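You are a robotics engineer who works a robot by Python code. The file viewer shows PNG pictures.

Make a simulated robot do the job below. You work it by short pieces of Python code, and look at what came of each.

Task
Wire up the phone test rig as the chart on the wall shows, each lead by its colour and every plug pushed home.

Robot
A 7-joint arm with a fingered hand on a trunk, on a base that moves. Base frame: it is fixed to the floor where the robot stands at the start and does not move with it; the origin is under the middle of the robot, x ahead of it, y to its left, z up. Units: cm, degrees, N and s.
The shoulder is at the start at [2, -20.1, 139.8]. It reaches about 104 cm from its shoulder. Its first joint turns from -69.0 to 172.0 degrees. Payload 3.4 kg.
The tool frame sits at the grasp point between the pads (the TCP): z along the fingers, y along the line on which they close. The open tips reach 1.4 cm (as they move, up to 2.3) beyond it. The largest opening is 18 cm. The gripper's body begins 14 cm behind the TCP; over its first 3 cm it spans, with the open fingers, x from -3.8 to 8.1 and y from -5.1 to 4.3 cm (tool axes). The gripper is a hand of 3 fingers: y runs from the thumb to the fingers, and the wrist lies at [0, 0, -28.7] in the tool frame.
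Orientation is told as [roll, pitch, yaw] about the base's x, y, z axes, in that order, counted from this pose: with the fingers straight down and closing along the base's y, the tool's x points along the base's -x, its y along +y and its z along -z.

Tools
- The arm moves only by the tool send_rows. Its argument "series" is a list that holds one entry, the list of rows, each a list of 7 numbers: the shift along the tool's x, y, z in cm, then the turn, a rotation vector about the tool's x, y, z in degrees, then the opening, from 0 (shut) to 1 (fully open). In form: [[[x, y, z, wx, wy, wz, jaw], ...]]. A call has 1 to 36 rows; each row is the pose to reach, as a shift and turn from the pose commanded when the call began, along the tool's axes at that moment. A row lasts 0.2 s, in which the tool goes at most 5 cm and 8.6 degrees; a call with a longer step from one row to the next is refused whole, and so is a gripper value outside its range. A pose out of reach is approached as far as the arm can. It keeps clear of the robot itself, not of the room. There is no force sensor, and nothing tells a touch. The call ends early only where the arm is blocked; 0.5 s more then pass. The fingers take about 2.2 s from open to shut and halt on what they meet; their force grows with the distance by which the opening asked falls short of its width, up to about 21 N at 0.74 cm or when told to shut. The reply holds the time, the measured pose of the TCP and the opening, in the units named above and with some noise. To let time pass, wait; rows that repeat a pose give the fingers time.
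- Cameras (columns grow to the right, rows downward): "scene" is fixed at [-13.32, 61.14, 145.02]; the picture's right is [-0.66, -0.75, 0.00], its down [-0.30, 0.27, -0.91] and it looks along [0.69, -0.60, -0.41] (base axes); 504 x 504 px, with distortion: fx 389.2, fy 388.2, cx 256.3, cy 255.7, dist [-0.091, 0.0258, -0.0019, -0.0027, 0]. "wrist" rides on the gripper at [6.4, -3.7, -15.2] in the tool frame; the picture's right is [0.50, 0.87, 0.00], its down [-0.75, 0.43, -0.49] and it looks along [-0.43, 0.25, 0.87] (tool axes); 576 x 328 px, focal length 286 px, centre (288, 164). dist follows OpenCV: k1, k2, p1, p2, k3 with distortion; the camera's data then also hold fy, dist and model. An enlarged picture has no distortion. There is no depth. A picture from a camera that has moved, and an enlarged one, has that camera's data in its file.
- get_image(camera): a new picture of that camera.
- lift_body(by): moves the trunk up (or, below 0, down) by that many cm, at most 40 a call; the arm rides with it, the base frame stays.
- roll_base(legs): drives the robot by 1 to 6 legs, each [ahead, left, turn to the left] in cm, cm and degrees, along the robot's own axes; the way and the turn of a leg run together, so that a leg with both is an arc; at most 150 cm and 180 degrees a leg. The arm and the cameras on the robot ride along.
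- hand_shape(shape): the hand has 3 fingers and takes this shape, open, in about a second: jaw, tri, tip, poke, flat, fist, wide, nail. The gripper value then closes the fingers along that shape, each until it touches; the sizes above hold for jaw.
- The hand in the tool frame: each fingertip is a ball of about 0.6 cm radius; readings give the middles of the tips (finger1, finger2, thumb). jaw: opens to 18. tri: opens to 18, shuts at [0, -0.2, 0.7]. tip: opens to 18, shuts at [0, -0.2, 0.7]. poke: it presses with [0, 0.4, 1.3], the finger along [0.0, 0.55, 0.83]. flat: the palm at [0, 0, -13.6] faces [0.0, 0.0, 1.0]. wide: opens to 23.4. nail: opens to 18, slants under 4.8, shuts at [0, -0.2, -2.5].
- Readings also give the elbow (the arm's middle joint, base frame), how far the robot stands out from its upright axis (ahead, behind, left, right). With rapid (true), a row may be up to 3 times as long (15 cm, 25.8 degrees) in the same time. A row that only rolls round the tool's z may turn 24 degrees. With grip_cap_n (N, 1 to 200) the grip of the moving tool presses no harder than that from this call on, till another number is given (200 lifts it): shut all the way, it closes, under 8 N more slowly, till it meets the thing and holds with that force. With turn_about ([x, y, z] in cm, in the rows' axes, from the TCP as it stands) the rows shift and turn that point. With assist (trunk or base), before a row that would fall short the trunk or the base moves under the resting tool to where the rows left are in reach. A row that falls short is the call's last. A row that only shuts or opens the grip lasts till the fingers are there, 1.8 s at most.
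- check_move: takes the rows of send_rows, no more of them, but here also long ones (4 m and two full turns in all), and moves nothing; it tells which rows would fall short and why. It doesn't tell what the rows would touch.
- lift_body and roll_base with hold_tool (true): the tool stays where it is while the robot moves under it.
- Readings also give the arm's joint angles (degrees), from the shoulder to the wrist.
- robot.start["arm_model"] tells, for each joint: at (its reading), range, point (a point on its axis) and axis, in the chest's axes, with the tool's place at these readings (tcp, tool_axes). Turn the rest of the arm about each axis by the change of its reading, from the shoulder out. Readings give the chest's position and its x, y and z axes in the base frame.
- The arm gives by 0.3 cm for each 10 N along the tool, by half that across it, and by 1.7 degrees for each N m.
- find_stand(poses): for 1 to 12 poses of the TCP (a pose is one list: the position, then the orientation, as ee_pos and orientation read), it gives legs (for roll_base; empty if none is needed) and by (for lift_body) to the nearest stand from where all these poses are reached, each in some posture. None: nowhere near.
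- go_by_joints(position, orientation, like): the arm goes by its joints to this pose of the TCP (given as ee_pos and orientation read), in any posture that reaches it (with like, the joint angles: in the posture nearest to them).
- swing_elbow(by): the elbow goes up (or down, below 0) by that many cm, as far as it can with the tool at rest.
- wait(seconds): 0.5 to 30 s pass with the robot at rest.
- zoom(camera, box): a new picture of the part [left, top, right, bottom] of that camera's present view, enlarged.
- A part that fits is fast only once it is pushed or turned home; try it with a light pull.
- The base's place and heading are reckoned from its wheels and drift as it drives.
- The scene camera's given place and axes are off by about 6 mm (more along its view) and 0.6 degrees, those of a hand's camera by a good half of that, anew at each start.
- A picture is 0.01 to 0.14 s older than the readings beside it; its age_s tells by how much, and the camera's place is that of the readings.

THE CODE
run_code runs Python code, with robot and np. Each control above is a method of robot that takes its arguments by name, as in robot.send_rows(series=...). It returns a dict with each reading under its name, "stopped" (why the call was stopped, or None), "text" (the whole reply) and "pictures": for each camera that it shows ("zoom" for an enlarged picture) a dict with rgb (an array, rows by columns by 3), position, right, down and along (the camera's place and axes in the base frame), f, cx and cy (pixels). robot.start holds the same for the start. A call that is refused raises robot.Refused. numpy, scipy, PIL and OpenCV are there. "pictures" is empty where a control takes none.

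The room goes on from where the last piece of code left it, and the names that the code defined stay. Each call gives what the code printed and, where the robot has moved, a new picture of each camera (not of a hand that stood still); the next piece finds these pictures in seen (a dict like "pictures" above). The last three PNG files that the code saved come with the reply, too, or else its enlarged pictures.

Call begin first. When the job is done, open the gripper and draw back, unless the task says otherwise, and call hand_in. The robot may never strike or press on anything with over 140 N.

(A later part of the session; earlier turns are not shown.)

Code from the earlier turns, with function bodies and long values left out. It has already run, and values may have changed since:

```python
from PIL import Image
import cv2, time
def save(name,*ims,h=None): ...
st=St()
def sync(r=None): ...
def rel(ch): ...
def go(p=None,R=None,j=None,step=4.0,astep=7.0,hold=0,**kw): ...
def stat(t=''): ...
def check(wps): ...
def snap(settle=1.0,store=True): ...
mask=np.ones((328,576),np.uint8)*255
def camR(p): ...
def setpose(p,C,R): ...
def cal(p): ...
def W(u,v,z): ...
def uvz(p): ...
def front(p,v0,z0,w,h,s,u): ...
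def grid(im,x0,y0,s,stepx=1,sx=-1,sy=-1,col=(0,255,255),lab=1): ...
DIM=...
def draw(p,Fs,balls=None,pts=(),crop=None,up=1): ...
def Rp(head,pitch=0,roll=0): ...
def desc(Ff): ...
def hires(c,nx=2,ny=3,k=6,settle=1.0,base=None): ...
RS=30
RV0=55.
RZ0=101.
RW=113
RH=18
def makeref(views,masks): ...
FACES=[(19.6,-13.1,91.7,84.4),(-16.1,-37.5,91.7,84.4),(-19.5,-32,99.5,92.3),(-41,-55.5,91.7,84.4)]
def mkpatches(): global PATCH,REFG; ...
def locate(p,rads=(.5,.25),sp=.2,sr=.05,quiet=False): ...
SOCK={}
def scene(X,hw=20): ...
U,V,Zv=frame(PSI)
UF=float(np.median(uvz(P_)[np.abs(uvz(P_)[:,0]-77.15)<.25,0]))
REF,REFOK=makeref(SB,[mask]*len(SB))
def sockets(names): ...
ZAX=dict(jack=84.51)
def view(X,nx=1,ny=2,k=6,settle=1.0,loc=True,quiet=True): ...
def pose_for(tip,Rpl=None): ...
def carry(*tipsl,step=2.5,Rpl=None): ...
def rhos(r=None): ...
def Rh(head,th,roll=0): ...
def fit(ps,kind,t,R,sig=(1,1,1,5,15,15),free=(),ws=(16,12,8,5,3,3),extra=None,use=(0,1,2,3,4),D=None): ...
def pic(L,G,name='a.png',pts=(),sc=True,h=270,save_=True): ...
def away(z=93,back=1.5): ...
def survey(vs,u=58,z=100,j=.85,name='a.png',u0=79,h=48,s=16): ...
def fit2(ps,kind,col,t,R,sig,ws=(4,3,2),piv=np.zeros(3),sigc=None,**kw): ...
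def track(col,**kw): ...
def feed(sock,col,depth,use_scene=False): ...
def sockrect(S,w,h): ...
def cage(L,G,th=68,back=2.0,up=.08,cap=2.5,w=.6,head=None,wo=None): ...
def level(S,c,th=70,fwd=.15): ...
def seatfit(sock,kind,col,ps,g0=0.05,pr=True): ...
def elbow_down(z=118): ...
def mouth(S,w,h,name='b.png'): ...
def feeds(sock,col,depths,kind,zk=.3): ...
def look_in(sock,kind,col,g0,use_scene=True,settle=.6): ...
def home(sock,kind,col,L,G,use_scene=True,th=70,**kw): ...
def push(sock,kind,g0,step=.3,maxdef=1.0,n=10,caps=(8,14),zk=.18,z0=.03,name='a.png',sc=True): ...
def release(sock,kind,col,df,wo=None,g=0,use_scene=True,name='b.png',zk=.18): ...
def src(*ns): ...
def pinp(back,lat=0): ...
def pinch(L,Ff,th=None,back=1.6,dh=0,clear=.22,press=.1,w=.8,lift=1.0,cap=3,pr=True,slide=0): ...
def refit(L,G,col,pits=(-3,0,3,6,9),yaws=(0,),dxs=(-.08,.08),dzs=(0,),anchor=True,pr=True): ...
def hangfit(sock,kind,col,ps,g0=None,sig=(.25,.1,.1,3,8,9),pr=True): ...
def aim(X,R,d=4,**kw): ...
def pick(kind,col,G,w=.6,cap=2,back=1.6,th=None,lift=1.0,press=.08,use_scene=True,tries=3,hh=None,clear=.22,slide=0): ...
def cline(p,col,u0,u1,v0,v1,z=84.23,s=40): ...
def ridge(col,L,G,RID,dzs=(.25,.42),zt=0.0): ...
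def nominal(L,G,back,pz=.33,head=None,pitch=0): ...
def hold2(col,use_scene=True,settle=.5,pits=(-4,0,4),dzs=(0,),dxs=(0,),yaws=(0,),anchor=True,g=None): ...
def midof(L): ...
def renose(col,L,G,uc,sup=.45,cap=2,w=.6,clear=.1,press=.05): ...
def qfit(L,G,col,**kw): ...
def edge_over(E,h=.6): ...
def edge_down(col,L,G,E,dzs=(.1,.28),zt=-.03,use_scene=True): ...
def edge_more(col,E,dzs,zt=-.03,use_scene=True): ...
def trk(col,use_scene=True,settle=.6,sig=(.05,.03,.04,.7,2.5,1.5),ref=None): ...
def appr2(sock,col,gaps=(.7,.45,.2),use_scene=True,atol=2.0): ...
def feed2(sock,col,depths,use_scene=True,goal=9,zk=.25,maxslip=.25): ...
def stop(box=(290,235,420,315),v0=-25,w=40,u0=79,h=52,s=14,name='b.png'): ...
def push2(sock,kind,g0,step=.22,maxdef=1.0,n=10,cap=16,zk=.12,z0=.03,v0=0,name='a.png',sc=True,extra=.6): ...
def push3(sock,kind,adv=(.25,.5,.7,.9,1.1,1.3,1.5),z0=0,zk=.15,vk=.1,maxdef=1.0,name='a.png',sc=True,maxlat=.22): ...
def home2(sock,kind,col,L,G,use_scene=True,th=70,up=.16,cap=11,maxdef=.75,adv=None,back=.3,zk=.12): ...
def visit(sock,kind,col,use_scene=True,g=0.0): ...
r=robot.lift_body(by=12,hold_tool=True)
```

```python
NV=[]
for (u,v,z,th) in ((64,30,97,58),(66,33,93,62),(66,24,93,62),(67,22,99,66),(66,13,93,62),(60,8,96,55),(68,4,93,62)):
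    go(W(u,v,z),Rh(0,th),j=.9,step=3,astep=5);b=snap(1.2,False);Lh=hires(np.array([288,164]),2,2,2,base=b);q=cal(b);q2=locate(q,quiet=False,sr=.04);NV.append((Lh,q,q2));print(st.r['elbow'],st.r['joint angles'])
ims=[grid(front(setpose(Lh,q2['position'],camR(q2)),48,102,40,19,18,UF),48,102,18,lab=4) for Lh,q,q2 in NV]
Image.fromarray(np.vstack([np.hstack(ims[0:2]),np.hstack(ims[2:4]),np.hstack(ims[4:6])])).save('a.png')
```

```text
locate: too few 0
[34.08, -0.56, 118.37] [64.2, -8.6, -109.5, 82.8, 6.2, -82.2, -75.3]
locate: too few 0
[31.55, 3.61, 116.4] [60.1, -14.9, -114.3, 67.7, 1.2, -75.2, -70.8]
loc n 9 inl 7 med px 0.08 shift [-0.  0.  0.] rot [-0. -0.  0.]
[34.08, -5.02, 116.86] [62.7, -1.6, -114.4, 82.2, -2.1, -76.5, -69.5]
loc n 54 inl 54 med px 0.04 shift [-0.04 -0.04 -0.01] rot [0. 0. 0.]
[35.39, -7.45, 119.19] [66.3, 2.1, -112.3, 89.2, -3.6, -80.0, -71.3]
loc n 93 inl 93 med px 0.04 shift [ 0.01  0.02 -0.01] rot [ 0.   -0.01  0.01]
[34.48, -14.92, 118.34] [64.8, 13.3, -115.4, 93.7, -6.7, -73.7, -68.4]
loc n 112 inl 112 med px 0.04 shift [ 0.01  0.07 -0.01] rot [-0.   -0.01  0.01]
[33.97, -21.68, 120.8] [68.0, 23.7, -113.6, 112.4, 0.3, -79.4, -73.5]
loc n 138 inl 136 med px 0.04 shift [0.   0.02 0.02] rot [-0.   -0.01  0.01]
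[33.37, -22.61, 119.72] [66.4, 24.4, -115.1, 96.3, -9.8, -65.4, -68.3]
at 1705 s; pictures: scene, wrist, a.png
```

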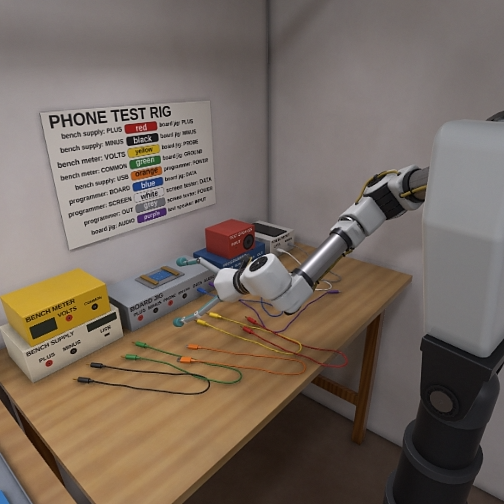

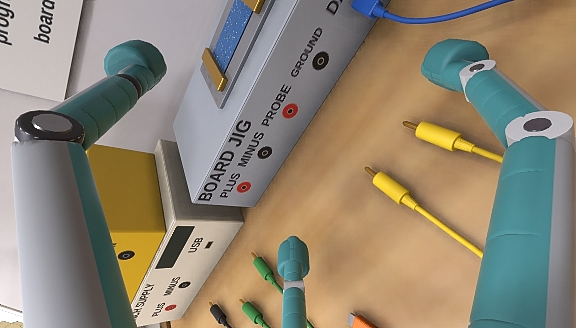

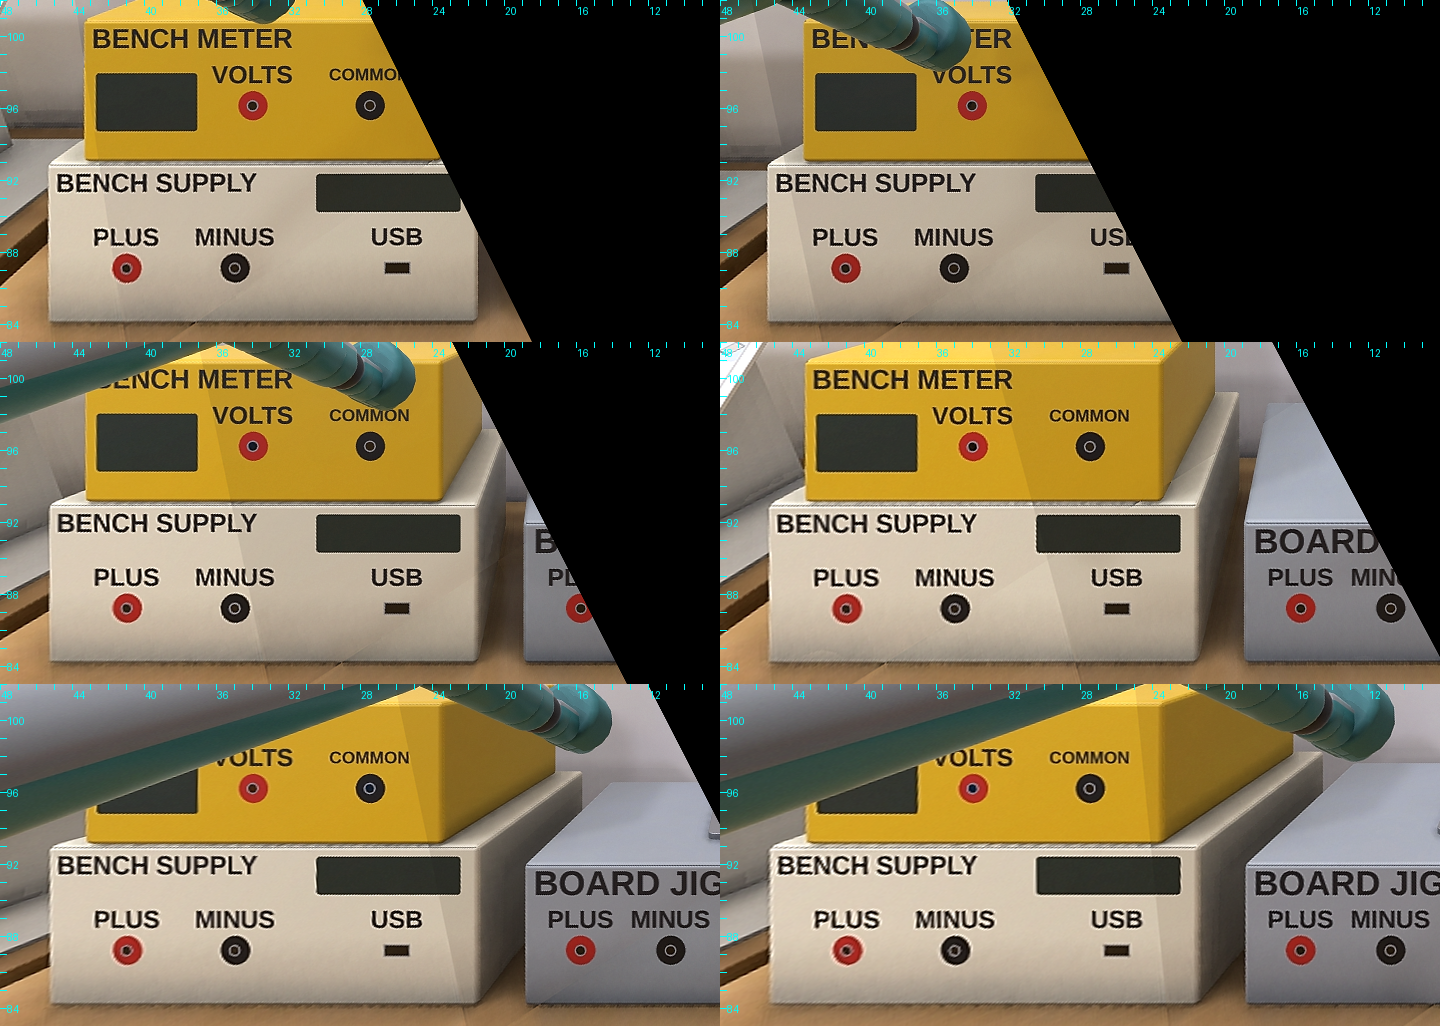

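```python
REF0,REFOK0=REF.copy(),REFOK.copy()
xb=int((RV0-20.4)*RS)
def hv(Lh,q): return setpose(Lh,q['position'],camR(q))
def hm(Lh): return cv2.resize(np.asarray(mask),Lh['rgb'].shape[1::-1],interpolation=cv2.INTER_NEAREST)
a,ok=makeref([hv(NV[3][0],NV[3][2])],[hm(NV[3][0])]);REF[:,:xb]=a[:,:xb];REFOK[:,:xb]=ok[:,:xb]
FACES[0]=(18.9,-13.1,91.7,84.4);FACES+= [(45,21.8,92.7,84.4),(43,23.8,100.7,93.4)] if len(FACES)==4 else []
mkpatches();print(len(PATCH))
Q=[locate(q,quiet=False,sr=.04) for Lh,q,q2 in NV]
a,ok=makeref([hv(NV[i][0],Q[i]) for i in range(4)],[hm(NV[i][0]) for i in range(4)]);REF[:,:xb]=a[:,:xb];REFOK[:,:xb]=ok[:,:xb];mkpatches();print(len(PATCH))
Q=[locate(q,quiet=False,sr=.04) for Lh,q,q2 in NV]
for nm,v,z in (('uUSB',25.95,87.2),('uMINUS',34.95,87.2),('uPLUS',40.95,87.2),('mCOMMON',27.45,96.2),('mVOLTS',33.95,96.2)): SOCK[nm]=W(UF,v,z)
sockets(dict(uUSB=.9,uMINUS=.9,uPLUS=.9,mCOMMON=.9,mVOLTS=.9,jPLUS=.9,jMINUS=.9,jPROBE=.9,jGROUND=.9))
Image.fromarray(grid(np.ascontiguousarray(REF[:,int(7*RS):int(52*RS)]),48,101,RS,lab=2)).save('a.png')
save('b.png',front(hv(NV[1][0],Q[1]),42.2,88.4,2.4,2.4,200,UF),front(hv(NV[2][0],Q[2]),36.2,88.4,2.4,2.4,200,UF))
```

```text
663
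loc n 205 inl 201 med px 0.05 shift [ 0.03 -0.02  0.03] rot [-0.04 -0.05  0.03]
loc n 151 inl 145 med px 0.06 shift [ 0.04 -0.05  0.04] rot [-0.02 -0.03 -0.01]
loc n 213 inl 197 med px 0.06 shift [ 0.01 -0.01 -0.02] rot [-0.04  0.   -0.04]
loc n 269 inl 252 med px 0.05 shift [-0.04 -0.05 -0.01] rot [-0. -0.  0.]
loc n 266 inl 254 med px 0.07 shift [ 0.02  0.01 -0.01] rot [-0.03 -0.01 -0.02]
loc n 278 inl 260 med px 0.08 shift [ 0.02  0.05 -0.01] rot [-0.04 -0.   -0.01]
loc n 246 inl 227 med px 0.07 shift [0.01 0.01 0.03] rot [-0.02 -0.   -0.02]
664
loc n 205 inl 204 med px 0.05 shift [ 0.03 -0.02  0.04] rot [-0.03 -0.03  0.04]
loc n 152 inl 149 med px 0.04 shift [ 0.04 -0.04  0.05] rot [-0.01 -0.01  0.  ]
loc n 212 inl 200 med px 0.06 shift [ 0.   -0.01 -0.01] rot [-0.03  0.01 -0.03]
loc n 268 inl 255 med px 0.05 shift [-0.04 -0.04 -0.01] rot [0.   0.01 0.  ]
loc n 266 inl 256 med px 0.07 shift [ 0.02  0.01 -0.01] rot [-0.03  0.   -0.02]
loc n 279 inl 264 med px 0.08 shift [ 0.02  0.05 -0.01] rot [-0.04  0.   -0.01]
loc n 250 inl 228 med px 0.08 shift [0.01 0.01 0.03] rot [-0.02  0.   -0.02]
uUSB [25.934, 87.168, 0.998]
uMINUS [34.936, 87.17, 0.972]
uPLUS [40.946, 87.161, 0.96]
mCOMMON [27.429, 96.185, 0.983]
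mVOLTS [33.941, 96.183, 0.971]
jPLUS [15.738, 87.202, 0.989]
jMINUS [10.731, 87.202, 0.987]
jPROBE [5.539, 87.202, 0.986]
jGROUND [0.246, 87.199, 0.992]
at 1705 s; pictures: a.png, b.png
```

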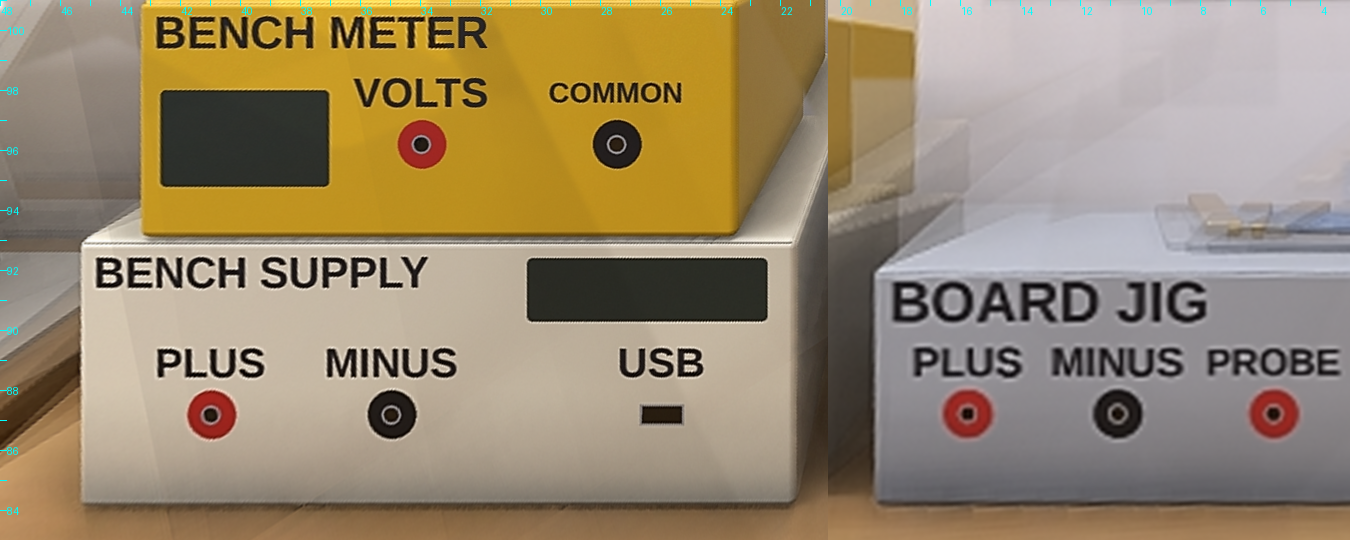

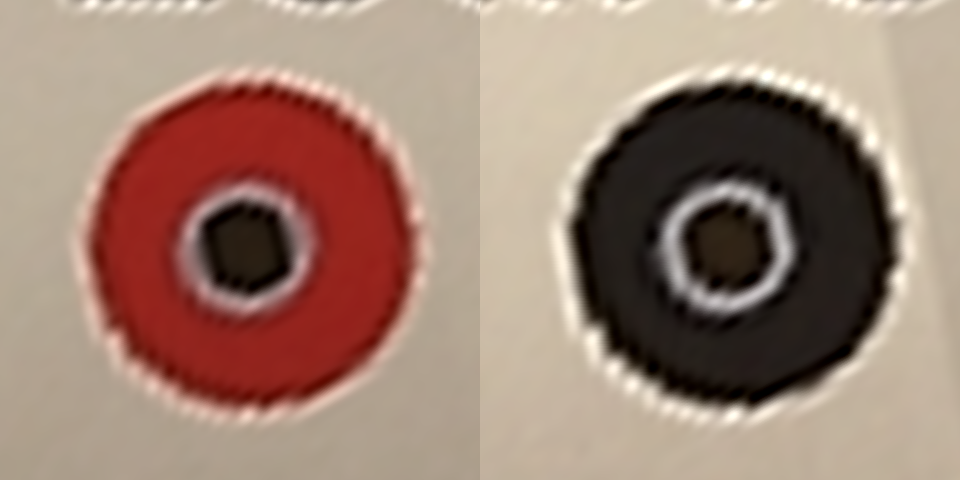

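```python
t=W(67.3,4.55,84.6);X=t-1.0*Rp(10)[:,0]
go(W(63,2,92),Rh(10,57),j=.35,step=3);elbow_down(112);stat()
aim(X,Rh(10,57),5.5,step=2,astep=5);L1=view(X,1,2,5,settle=1);stat()
aim(X,Rh(10,33),4.5,step=2,astep=5);L2=view(X,1,2,5,settle=1);stat()
Zs=scene(t);Zs['inner']=False
DIM['banana'].update(R=.58,s0=.36,s1=.26,sl=1.0);ZAX['banana']=84.6
G=fit2([L1,L2,Zs],'banana','yellow',t,Rp(10),sig=(.5,.5,.08,.01,1,6))
G=fit([L1,L2,Zs],'banana',G['t'],G['R'],sig=(1,1,1,.01,3,10),free=('R','L','r','l','c','rt','s0','s1','sl'),ws=(20,14,10,8,5,3,3));print(desc(G),{k:round(float(v),3) for k,v in G['D'].items()})
save('a.png',draw(L1,G,crop=(X,270),up=1.4),draw(L2,G,crop=(X,270),up=1.3),draw(Zs,G,crop=(X,270),up=4))
```

```text
elbow t 1709.0 pos [61.97, 10.98, 92.11] dev [0. 0. 0.] [0. 0. 0.] w 6.29 elb [24.3, -28.58, 112.4] q [45.7, 35.7, -89.8, 105.6, -11.9, -55.1, -96.5]
 t 1709.0 pos [61.97, 10.98, 92.11] dev [0. 0. 0.] [0. 0. 0.] w 6.29 elb [24.3, -28.58, 112.4] q [45.7, 35.7, -89.8, 105.6, -11.9, -55.1, -96.5]
 t 1711.4 pos [62.37, 11.14, 88.06] dev [ 0.06  0.2  -0.24] [-0.16 -0.16  0.1 ] w 6.29 elb [23.8, -27.97, 110.83] q [43.0, 33.9, -89.8, 99.4, -16.1, -51.0, -93.9]
 t 1714.3 pos [64.26, 12.23, 88.46] dev [ 0.07  0.26 -0.07] [-0.16  0.16 -0.  ] w 6.29 elb [31.53, -24.07, 117.73] q [60.2, 27.5, -92.4, 98.3, 30.1, -62.5, -113.5]
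sh [67.02  4.34 84.61] head 9.8 pitch -0.0 roll 0.0 n [189, 183, 44] inl [0.86, 0.88, 0.98] sd [0.01 0.01 0.01 0.01 0.46 0.22] {'R': 0.591, 'L': 2.599, 'r': 0.178, 'l': 1.474, 'c': 0.174, 'rt': 0.101, 's0': 0.341, 's1': 0.224, 'sl': 1.045}
at 1714 s; pictures: scene, wrist, a.png
```

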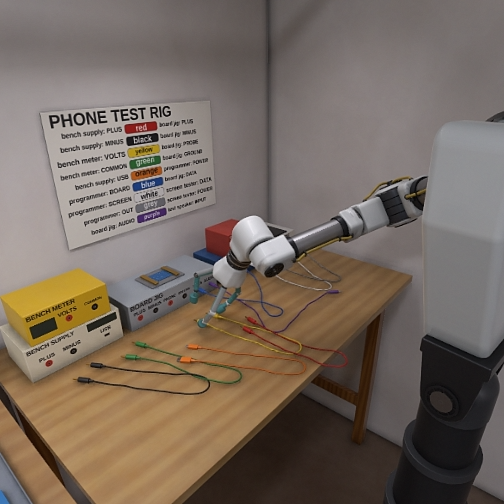

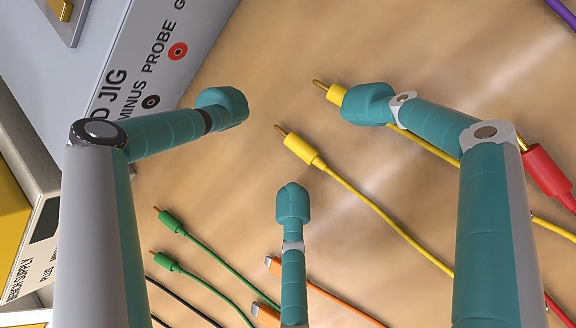

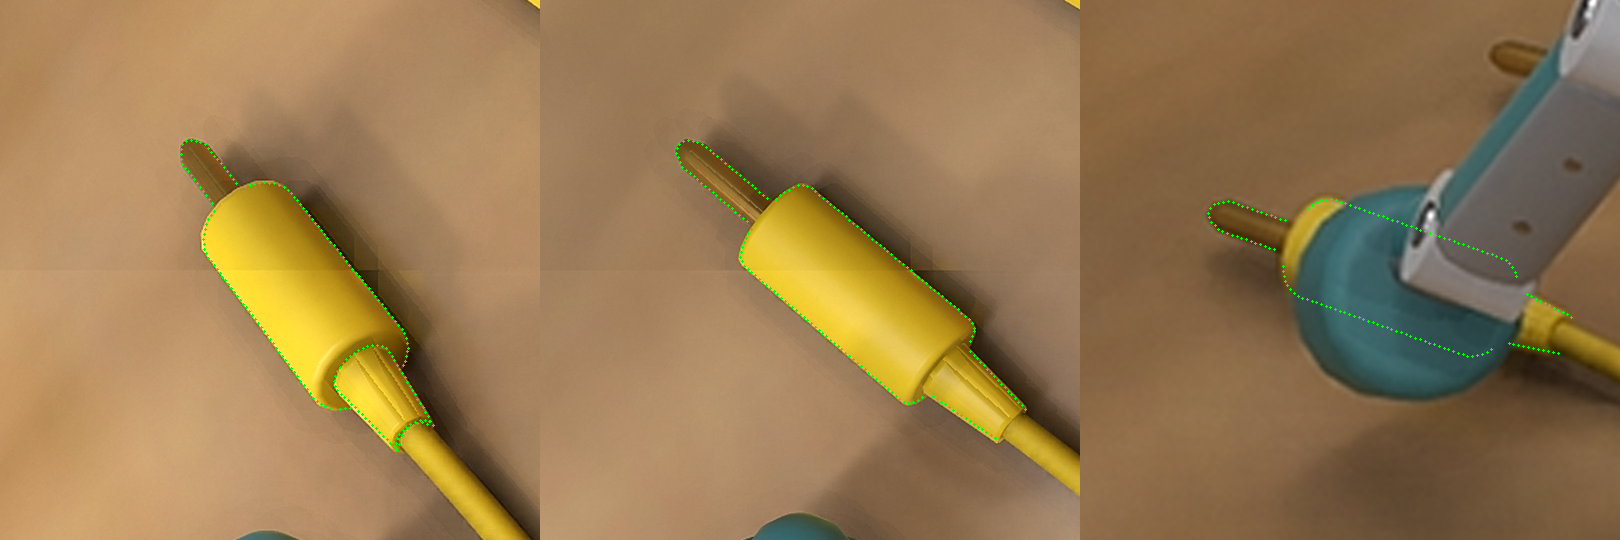

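```python
DIM['banana'].update(R=.597,L=2.62,r=.188,l=1.47,c=.17,rt=.1,s0=.35,s1=.245,sl=1.02);ZAX['banana']=84.62
go(st.p+[0,0,1.5],Rh(10,50),step=2,astep=5)
L,G=pick('banana','yellow',G,back=1.7,w=.8,cap=3,tries=3,lift=1.0);G=qfit(L,G,'yellow',pits=(0,-3),dzs=(0,.1));print(desc(G));im=pic(L,G,save_=False)
S=SOCK['jPROBE'];carry(S-5*U,step=1.5);stat()
L,G=hold2('yellow',pits=(-3,0,3),dzs=(0,.1))
H=refit(L,dict(G,ps=[L]),'yellow',pits=(0,),dxs=(0,),anchor=False);print('wrist only',uvz(H['tip']-G['tip']))
save('b.png',*im);pic(L,G)
```

```text
hover sh [67.01  4.33 84.62] head 9.5 pitch -0.0 roll -0.0 n [200] inl [0.83] sd [0.02 0.01 0.02 0.01 0.25 0.16]
 shut t 1726.1 z [84.68 84.61 85.91] [1.05 1.24 1.05] 1.29 dev [ 0.04  0.26 -0.31]
hand sh [67.07  4.49 85.68] head 8.3 pitch 0.6 roll 0.0 n [107, 45] inl [0.9, 0.93] tip [68.52  4.7  85.69] pinch [-1.63 -0.02  0.21] dtip [0.07 0.02 0.15] drot [ 0.  -0.9 -1.6]
pin [-1.64 -0.02  0.21]
sh [67.07  4.49 85.67] head 8.2 pitch 0.6 roll 0.0 n [106, 47] inl [0.89, 0.89] sd [0.02 0.01 0.01 0.01 0.39 0.35]
 t 1728.8 pos [67.05, 15.5, 88.03] dev [-0.18  0.09 -0.13] [-0.22  0.02  0.2 ] w 1.29 elb [26.96, -20.26, 109.86] q [45.4, 21.4, -88.4, 88.2, -11.3, -58.7, -93.0]
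pin [-1.59  0.    0.16]
   sh [70.68  5.69 87.08] head 1.1 pitch 0.4 roll -0.2 n [103, 38] inl [0.86, 0.92] tip [72.15  5.72 87.09] [1.05 1.24 1.05]
98 sh [70.74  5.74 87.07] head 1.1 pitch 1.5 roll -0.2 n [105] inl [0.93]
pin [-1.66 -0.04  0.21]
wrist only [0.06 0.05 0.01]
at 1729 s; pictures: scene, wrist, b.png, a.png
```

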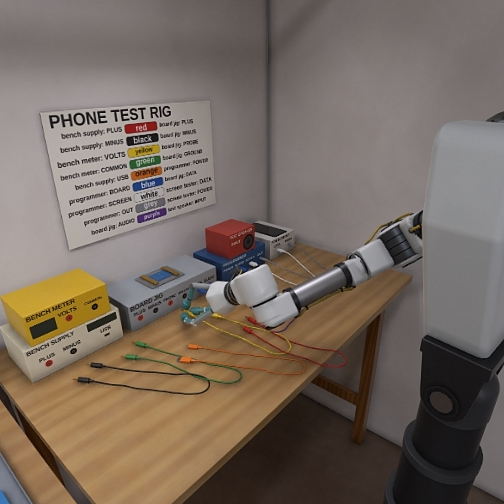

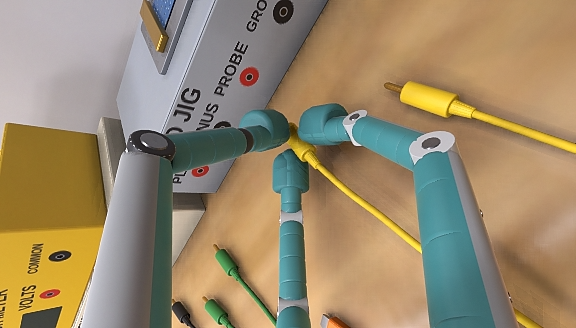

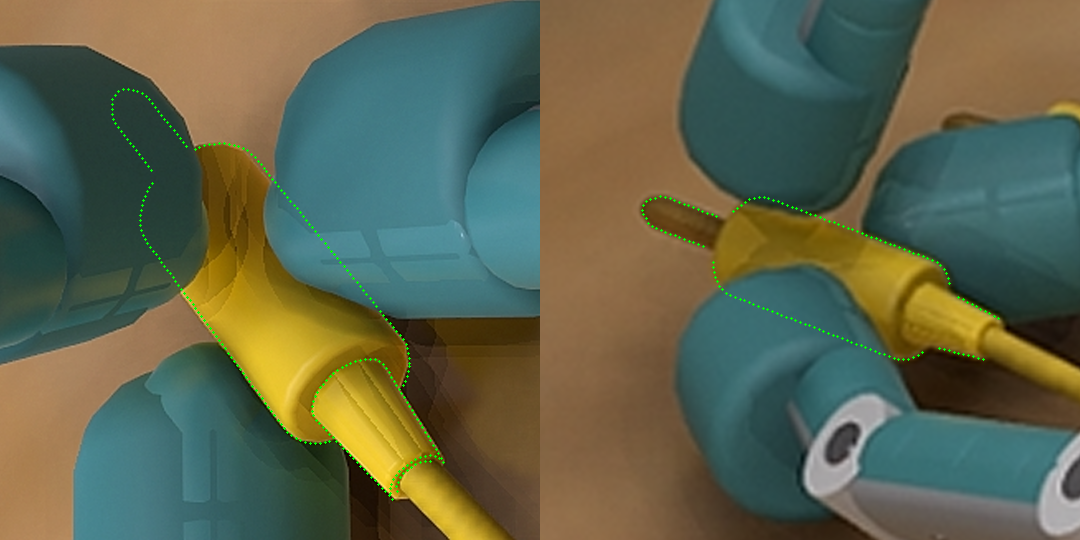

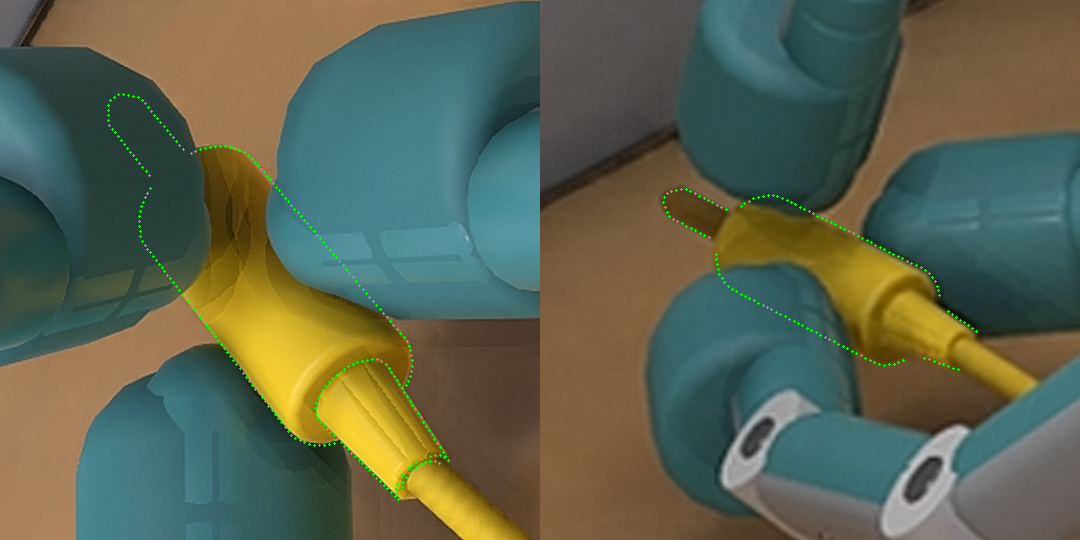

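```python
L,G=appr2('jPROBE','yellow')
L,G,give=feed2('jPROBE','yellow',[.15,.35,.55,.75],zk=.05,maxslip=.1)
```

```text
appr [-0.76  0.01 -0.02] dtip [0.   0.03 0.  ] drot [ 0.  -0.2  0.3] [103, 19] [0.78, 0.79]
 appr [-0.45  0.03  0.05] dtip [0.01 0.03 0.01] drot [ 0.  -0.2  0.2] [104, 19] [0.81, 0.79]
 appr [-0.16 -0.01 -0.  ] dtip [0.   0.02 0.02] drot [ 0.  -0.3  0.3] [107, 15] [0.76, 0.87]
 feed 0.15 hand [ 0.17 -0.01 -0.02] tip [ 0.17  0.01 -0.01] give 0.00 pin [-1.6  -0.01  0.17] ead 0.5 pitch 0.6 roll -0.1 n [107, 13] inl [0.76, 0.92] [1.05 1.24 1.05]
 feed 0.35 hand [ 0.31 -0.05 -0.  ] tip [ 0.28  0.01 -0.  ] give 0.04 pin [-1.57 -0.02  0.18] ead 1.2 pitch 0.4 roll -0.1 n [105, 17] inl [0.82, 0.88] [1.05 1.24 1.05]
 feed 0.55 hand [ 0.53 -0.01 -0.04] tip [ 0.41  0.1  -0.19] give 0.02 pin [-1.55  0.05  0.29] ead 1.9 pitch -0.6 roll -0.1 n [102, 24] inl [0.85, 0.88] [0.97 1.24 1.05]
at 1746 s; pictures: scene, wrist, a.png
```

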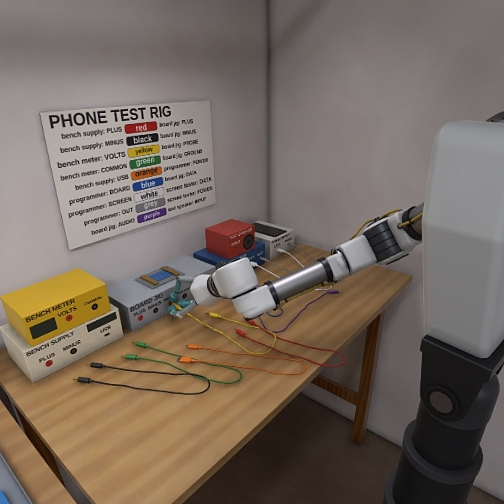

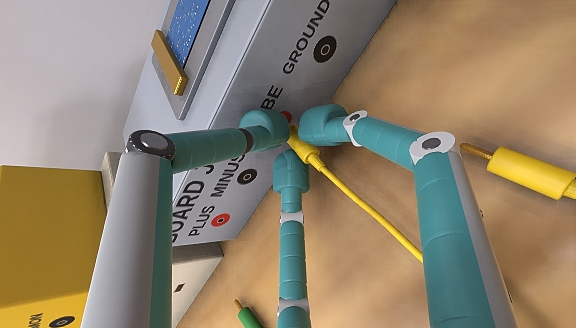

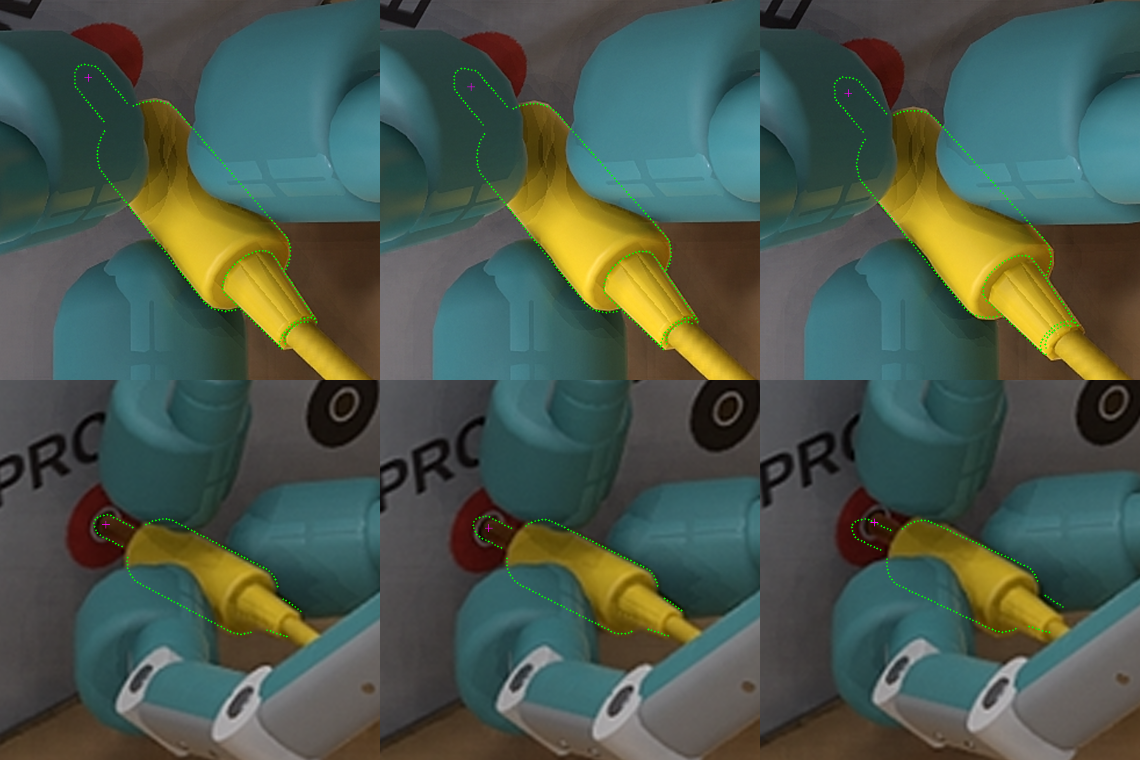

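```python
go(st.p-1.2*U,step=.3);go(st.p-2.5*U,step=1)
L,G=hold2('yellow',pits=(-3,0,3,6),dzs=(0,.1))
ims=[grid(front(hv(NV[i][0],Q[i]),23,94.5,6,5,100,UF),23,94.5,100,lab=1) for i in (2,3)];save('a.png',*ims);pic(L,G,'b.png')
```

```text
pin [-1.52  0.04  0.29]
   sh [72.53  5.56 87.08] head 0.4 pitch 2.6 roll -0.0 n [102, 35] inl [0.87, 0.89] tip [74.    5.57 87.15] [0.97 1.2  1.05]
at 1750 s; pictures: scene, wrist, a.png, b.png
```

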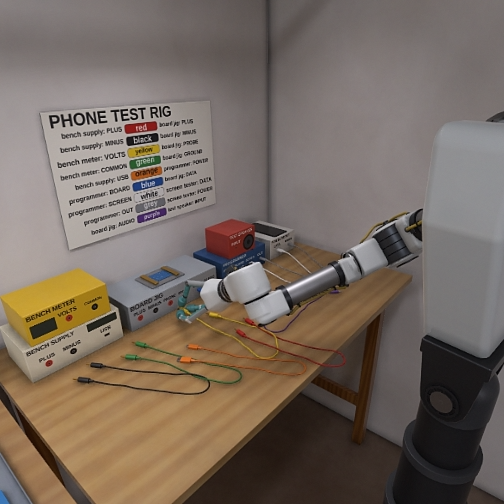

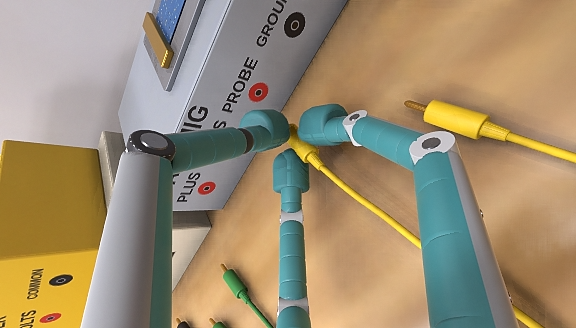

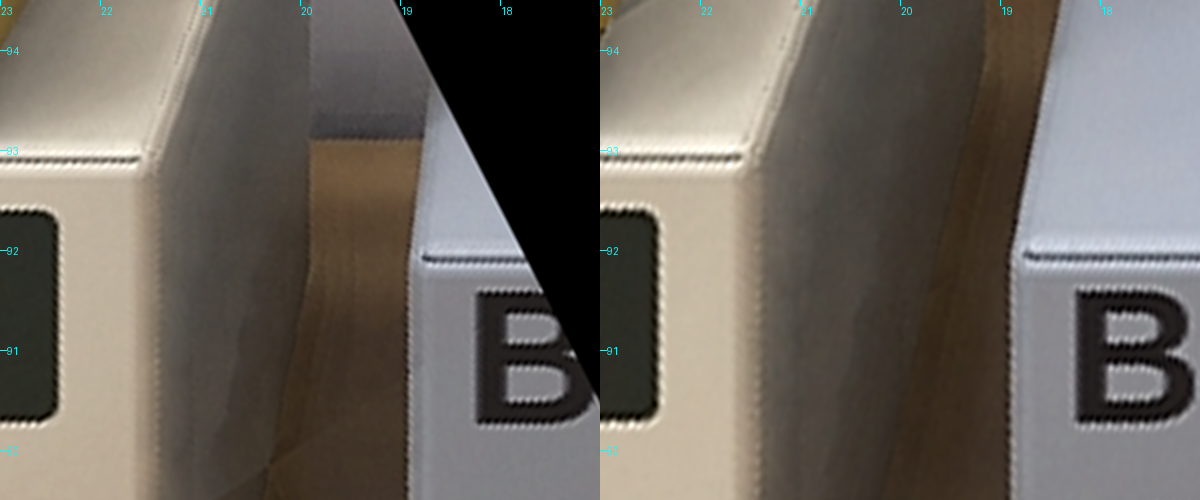

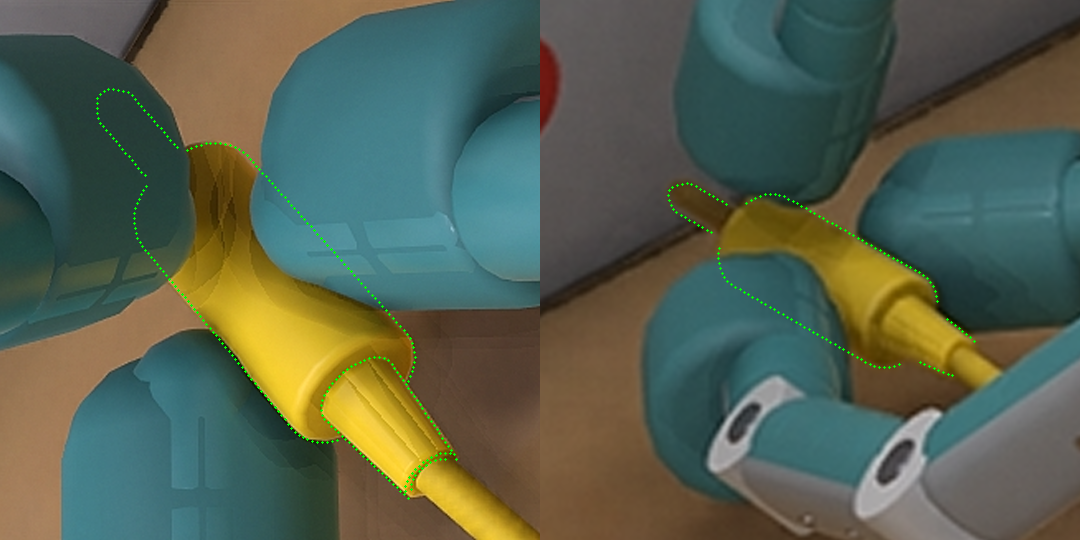

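```python
EJ=dict(p=W(77.25+.55,18.76,92.63),R=Rp(0,0,-18))
check([pose_for(W(75,17,94),EJ['R']),pose_for(edge_over(EJ,.8),EJ['R'])])
carry(W(73.5,8,89.5),step=2);carry(W(75.5,17,94),edge_over(EJ,.8),step=2,Rpl=EJ['R']);stat()
L,G=hold2('yellow',pits=(0,5,10),use_scene=False);pic(L,G,pts=[EJ['p']-[0,0,.6]]);print(uvz(G['t']+G['R'][:,0]*G['pin'][0]-EJ['p']))
```

```text
every row is in reach
fingertips at the last pose, as now bent (base frame): [[74.3, 29.3, 93.8], [74.0, 31.2, 93.2], [74.9, 30.6, 94.7]]
 t 1754.1 pos [73.78, 30.18, 94.18] dev [-0.09  0.07 -0.27] [0.05 0.17 0.16] w 1.29 elb [31.97, 0.69, 115.75] q [57.9, -9.9, -92.7, 56.1, 3.6, -69.0, -108.6]
pin [-1.55 -0.01  0.38]
   sh [79.39 19.05 93.28] head 3.5 pitch 7.2 roll -18.0 n [105] inl [0.93] tip [80.85 19.14 93.46] [0.97 1.2  1.05]
[0.05 0.2  0.45]
at 1757 s; pictures: scene, wrist, a.png
```

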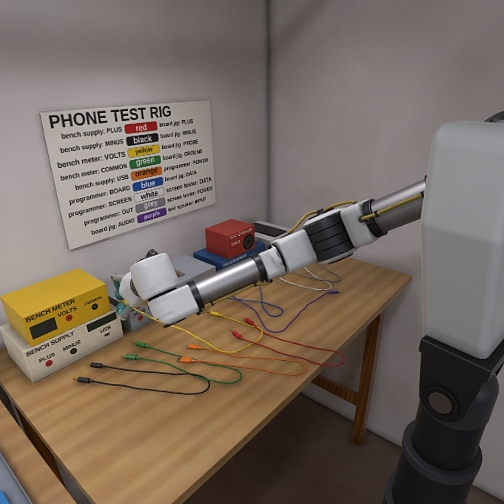

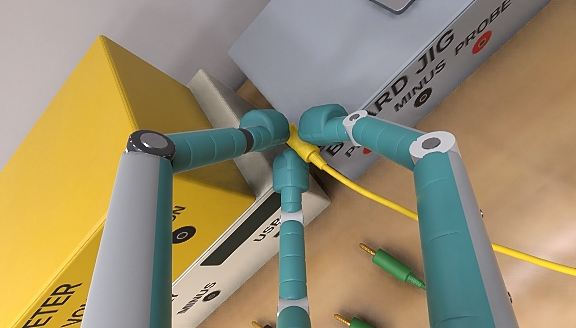

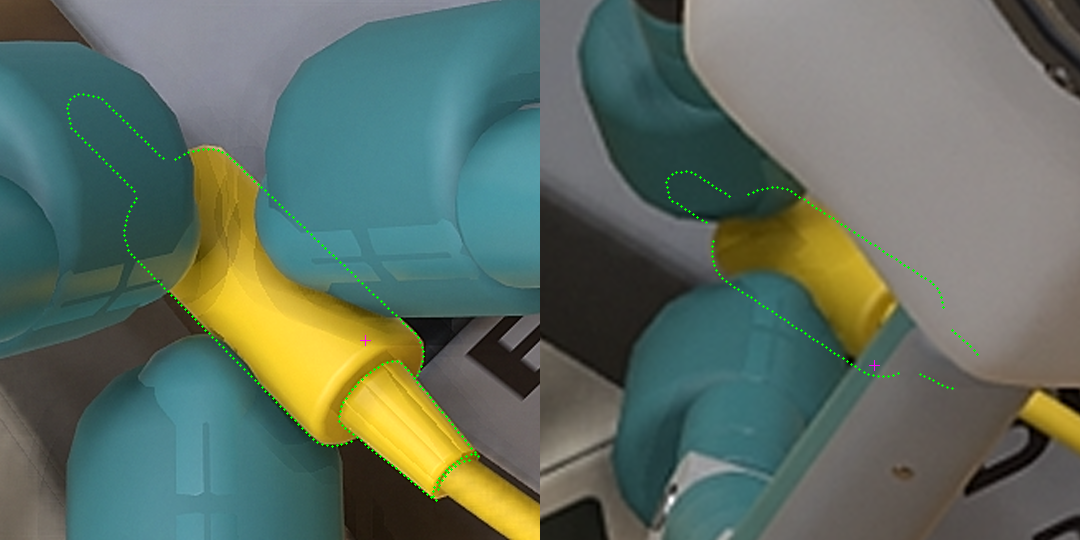

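```python
L,G=edge_down('yellow',L,G,EJ,dzs=(.25,.45,.62,.75),zt=-.04,use_scene=False)
```

```text
pin [-1.63 -0.01  0.34]
   sh [79.33 18.82 92.61] head 3.5 pitch 2.3 roll -17.9 n [96] inl [0.86] tip [80.79 18.91 92.67] [1.07 1.2  1.05]
   off [-0.1  -0.04 -0.08]
pin [-1.69 -0.01  0.3 ]
   sh [79.34 18.81 92.56] head 3.5 pitch -0.1 roll -17.9 n [101] inl [0.91] tip [80.8  18.9  92.56] [1.07 1.06 1.05]
   off [-0.15 -0.05 -0.07]
pin [-1.63 -0.    0.2 ]
   sh [79.33 18.81 92.55] head 3.6 pitch -0.4 roll -17.9 n [98] inl [0.95] tip [80.8  18.9  92.54] [1.12 1.06 1.05]
   off [-0.09 -0.06 -0.07]
pin [-1.6   0.    0.15]
   sh [79.34 18.81 92.55] head 3.6 pitch -0.4 roll -17.9 n [101] inl [0.89] tip [80.81 18.9  92.54] [1.13 1.06 1.05]
   off [-0.05 -0.05 -0.07]
at 1763 s; pictures: scene, wrist, a.png
```

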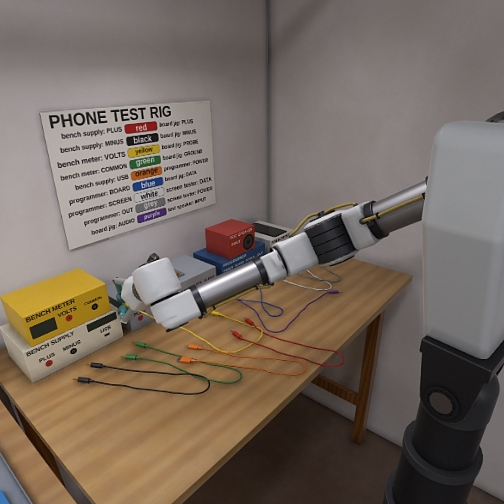

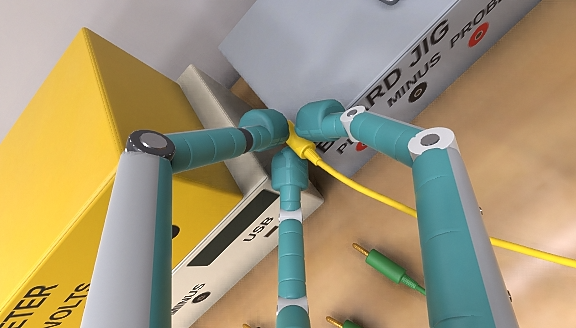

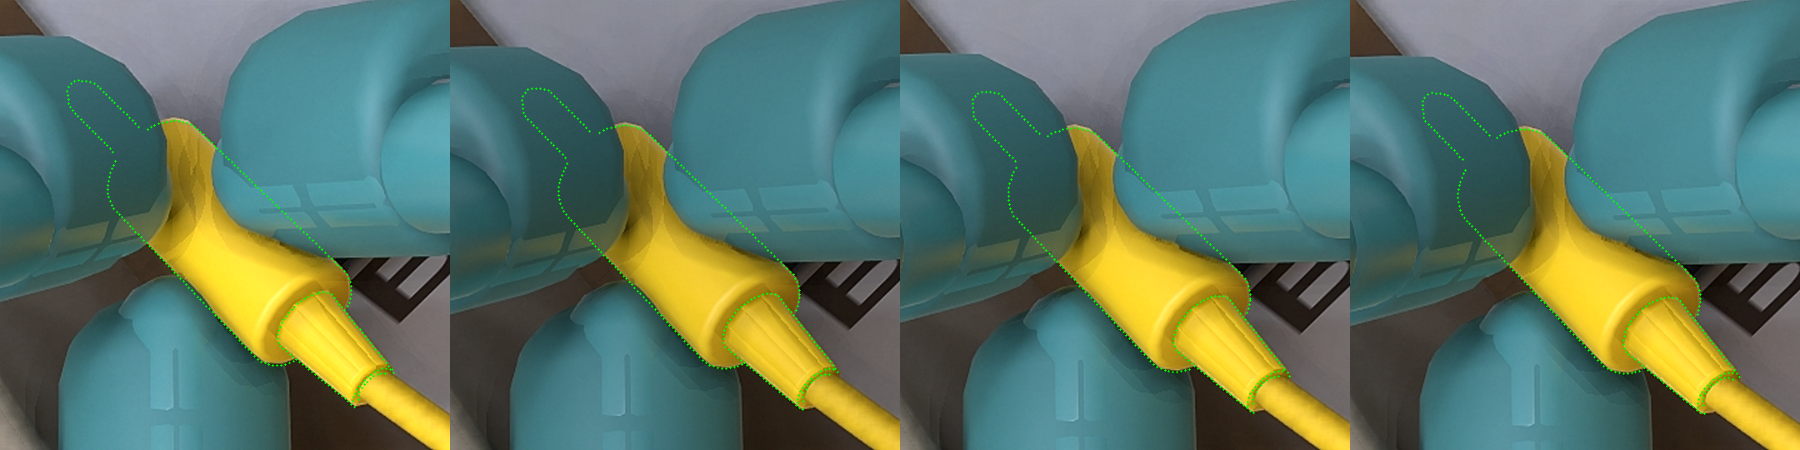

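```python
go(grip_cap_n=2,hold=1);L,G=edge_more('yellow',EJ,(.88,1.02,1.15),zt=-.04,use_scene=False)
```

```text
pin [-1.83  0.03 -0.13]
   sh [79.41 18.8  92.49] head 2.9 pitch 0.5 roll -17.9 n [117] inl [0.88] tip [80.88 18.87 92.5 ] [1.14 1.23 1.26]
   off [-0.21 -0.05 -0.16] tool-cmd [-0.08  0.21 -0.15] [[77.72 17.58 92.7 ]
 [77.5  19.69 92.02]]
at 1766 s; pictures: scene, wrist, a.png
```

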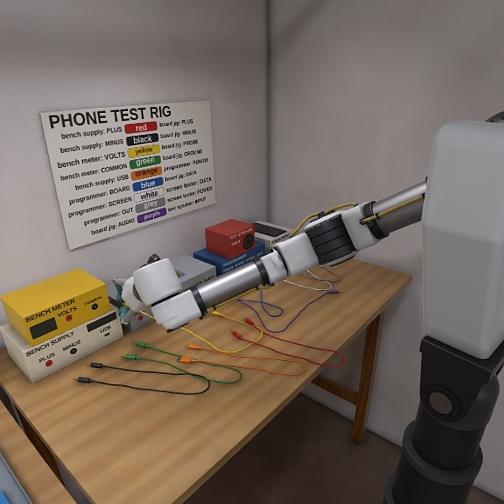

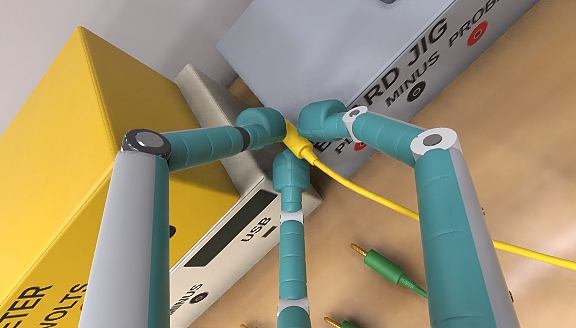

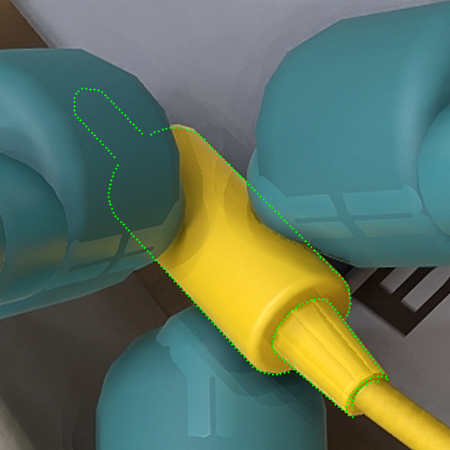

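```python
go(grip_cap_n=7,hold=2);print(rhos());go(st.p+[0,0,1.2],step=.4)
L,G=hold2('yellow',pits=(-4,0,4),dzs=(0,.1),use_scene=False);a=pic(L,G,save_=False,sc=False)
assert G['pin'][2]<.2 and G['n'][0]>50
S=SOCK['jPROBE']
carry(W(75,17.5,93.6),step=1.5,Rpl=Rp(0,-2,-12));carry(W(72.5,8,89),S-4.5*U,step=1.5);stat()
L,G=hold2('yellow',pits=(-4,0,4),dzs=(0,.1));save('a.png',a[0],*pic(L,G,save_=False))
H=refit(L,dict(G,ps=[L]),'yellow',pits=(0,),dxs=(0,),anchor=False);print('wrist only',uvz(H['tip']-G['tip']))
```

```text
[1.14 1.03 1.11]
pin [-1.59 -0.   -0.09]
   sh [79.32 18.71 93.48] head 1.8 pitch -4.3 roll -18.0 n [107] inl [0.95] tip [80.79 18.76 93.37] [1.14 1.09 1.02]
 t 1773.4 pos [67.68, 15.98, 87.46] dev [-0.12  0.32 -0.23] [-0.11 -0.18  0.26] w 1.26 elb [27.2, -18.15, 109.62] q [45.2, 18.5, -88.8, 84.7, -12.8, -61.1, -89.5]
pin [-1.58  0.1  -0.04]
   sh [71.31  5.78 86.74] head -1.1 pitch -6.5 roll -0.2 n [99, 26] inl [0.82, 0.92] tip [72.77  5.75 86.57] [0.95 1.17 0.95]
94 sh [71.52  5.86 86.58] head -1.7 pitch -5.0 roll -0.3 n [101] inl [0.93]
pin [-1.8  -0.01  0.15]
wrist only [ 0.21  0.07 -0.12]
at 1774 s; pictures: scene, wrist, a.png
```

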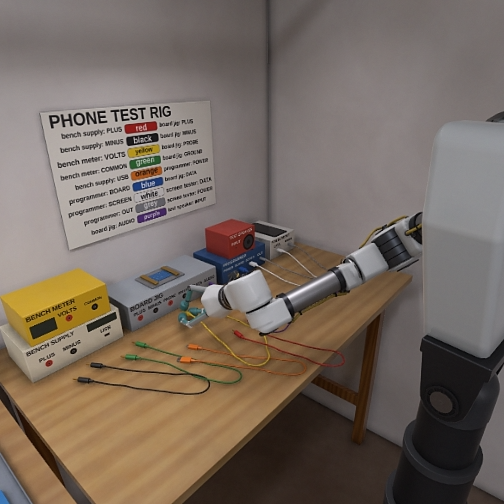

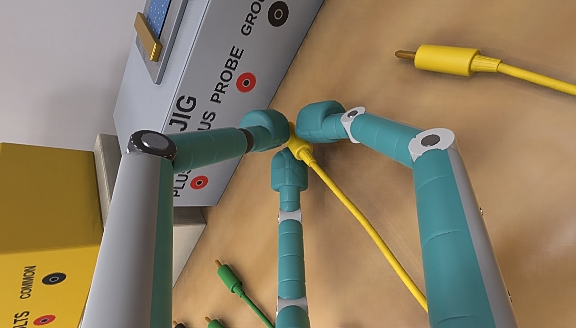

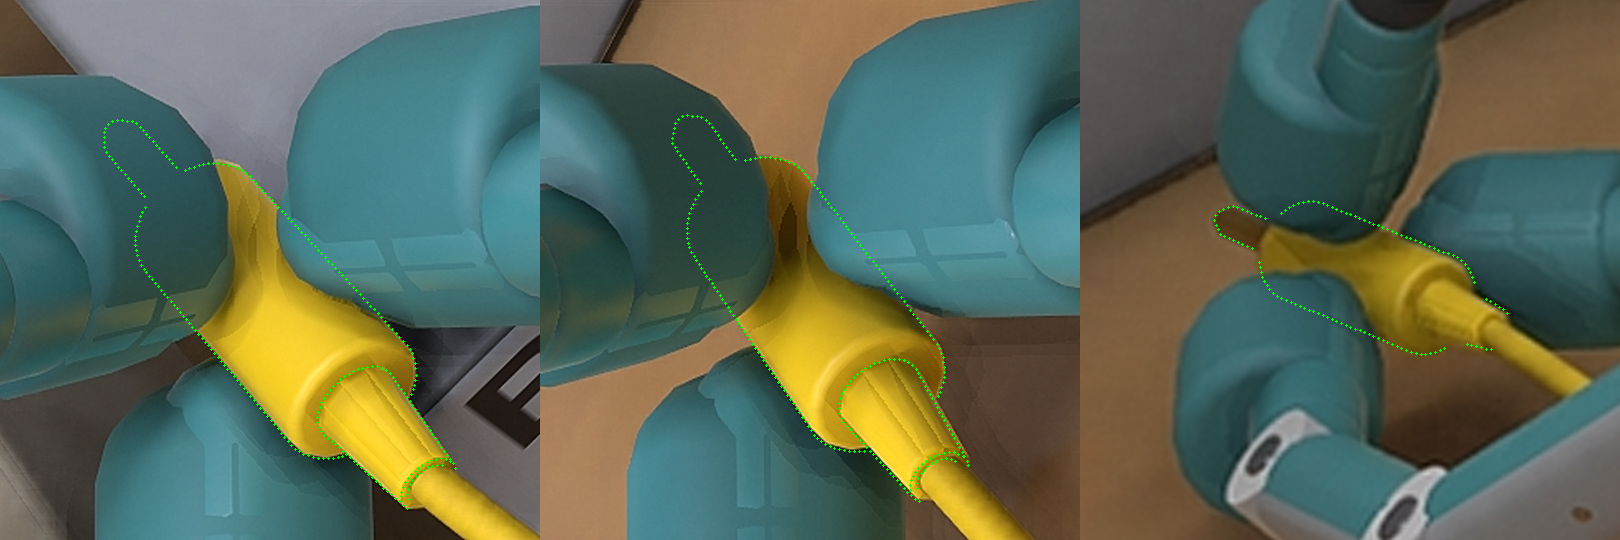

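```python
L,G=appr2('jPROBE','yellow')
L,G,give=feed2('jPROBE','yellow',[.25,.55,.85,1.15],zk=.1,maxslip=.22)
```

```text
appr [-0.72  0.01 -0.02] dtip [-0.01  0.01  0.02] drot [-0.  -0.7  0.8] [105, 15] [0.86, 1.0]
 appr [-0.46  0.01 -0.  ] dtip [-0.01  0.01  0.02] drot [-0.  -0.7  0.7] [103, 15] [0.85, 1.0]
 appr [-0.16 -0.04  0.03] dtip [0.   0.01 0.03] drot [-0.  -0.7  0.6] [92, 15] [0.83, 1.0]
 feed 0.25 hand [ 0.24  0.05 -0.01] tip [ 0.28  0.04 -0.03] give 0.01 pin [-1.66 -0.08  0.05] ead -0.0 pitch 0.5 roll 0.0 n [101, 16] inl [0.92, 0.94] [1.2  1.06 0.93]
 feed 0.55 hand [ 0.48  0.03 -0.05] tip [ 0.46 -0.    0.02] give 0.07 pin [-1.53  0.    0.02] ead -0.4 pitch 1.9 roll 0.0 n [95, 17] inl [0.95, 0.94] [1.02 1.06 0.8 ]
 feed 0.85 hand [ 0.77 -0.01  0.04] tip [ 0.69 -0.04  0.13] give 0.08 pin [-1.45  0.04 -0.04] ead 0.2 pitch 2.3 roll 0.0 n [104, 19] inl [0.85, 0.95] [1.02 1.09 0.8 ]
 feed 1.15 hand [ 0.99  0.02 -0.02] tip [ 0.9  -0.02  0.06] give 0.16 pin [-1.45  0.03 -0.03] ead -0.3 pitch 2.5 roll 0.0 n [97, 17] inl [0.93, 0.94] [1.02 1.09 0.8 ]
at 1788 s; pictures: scene, wrist, a.png
```

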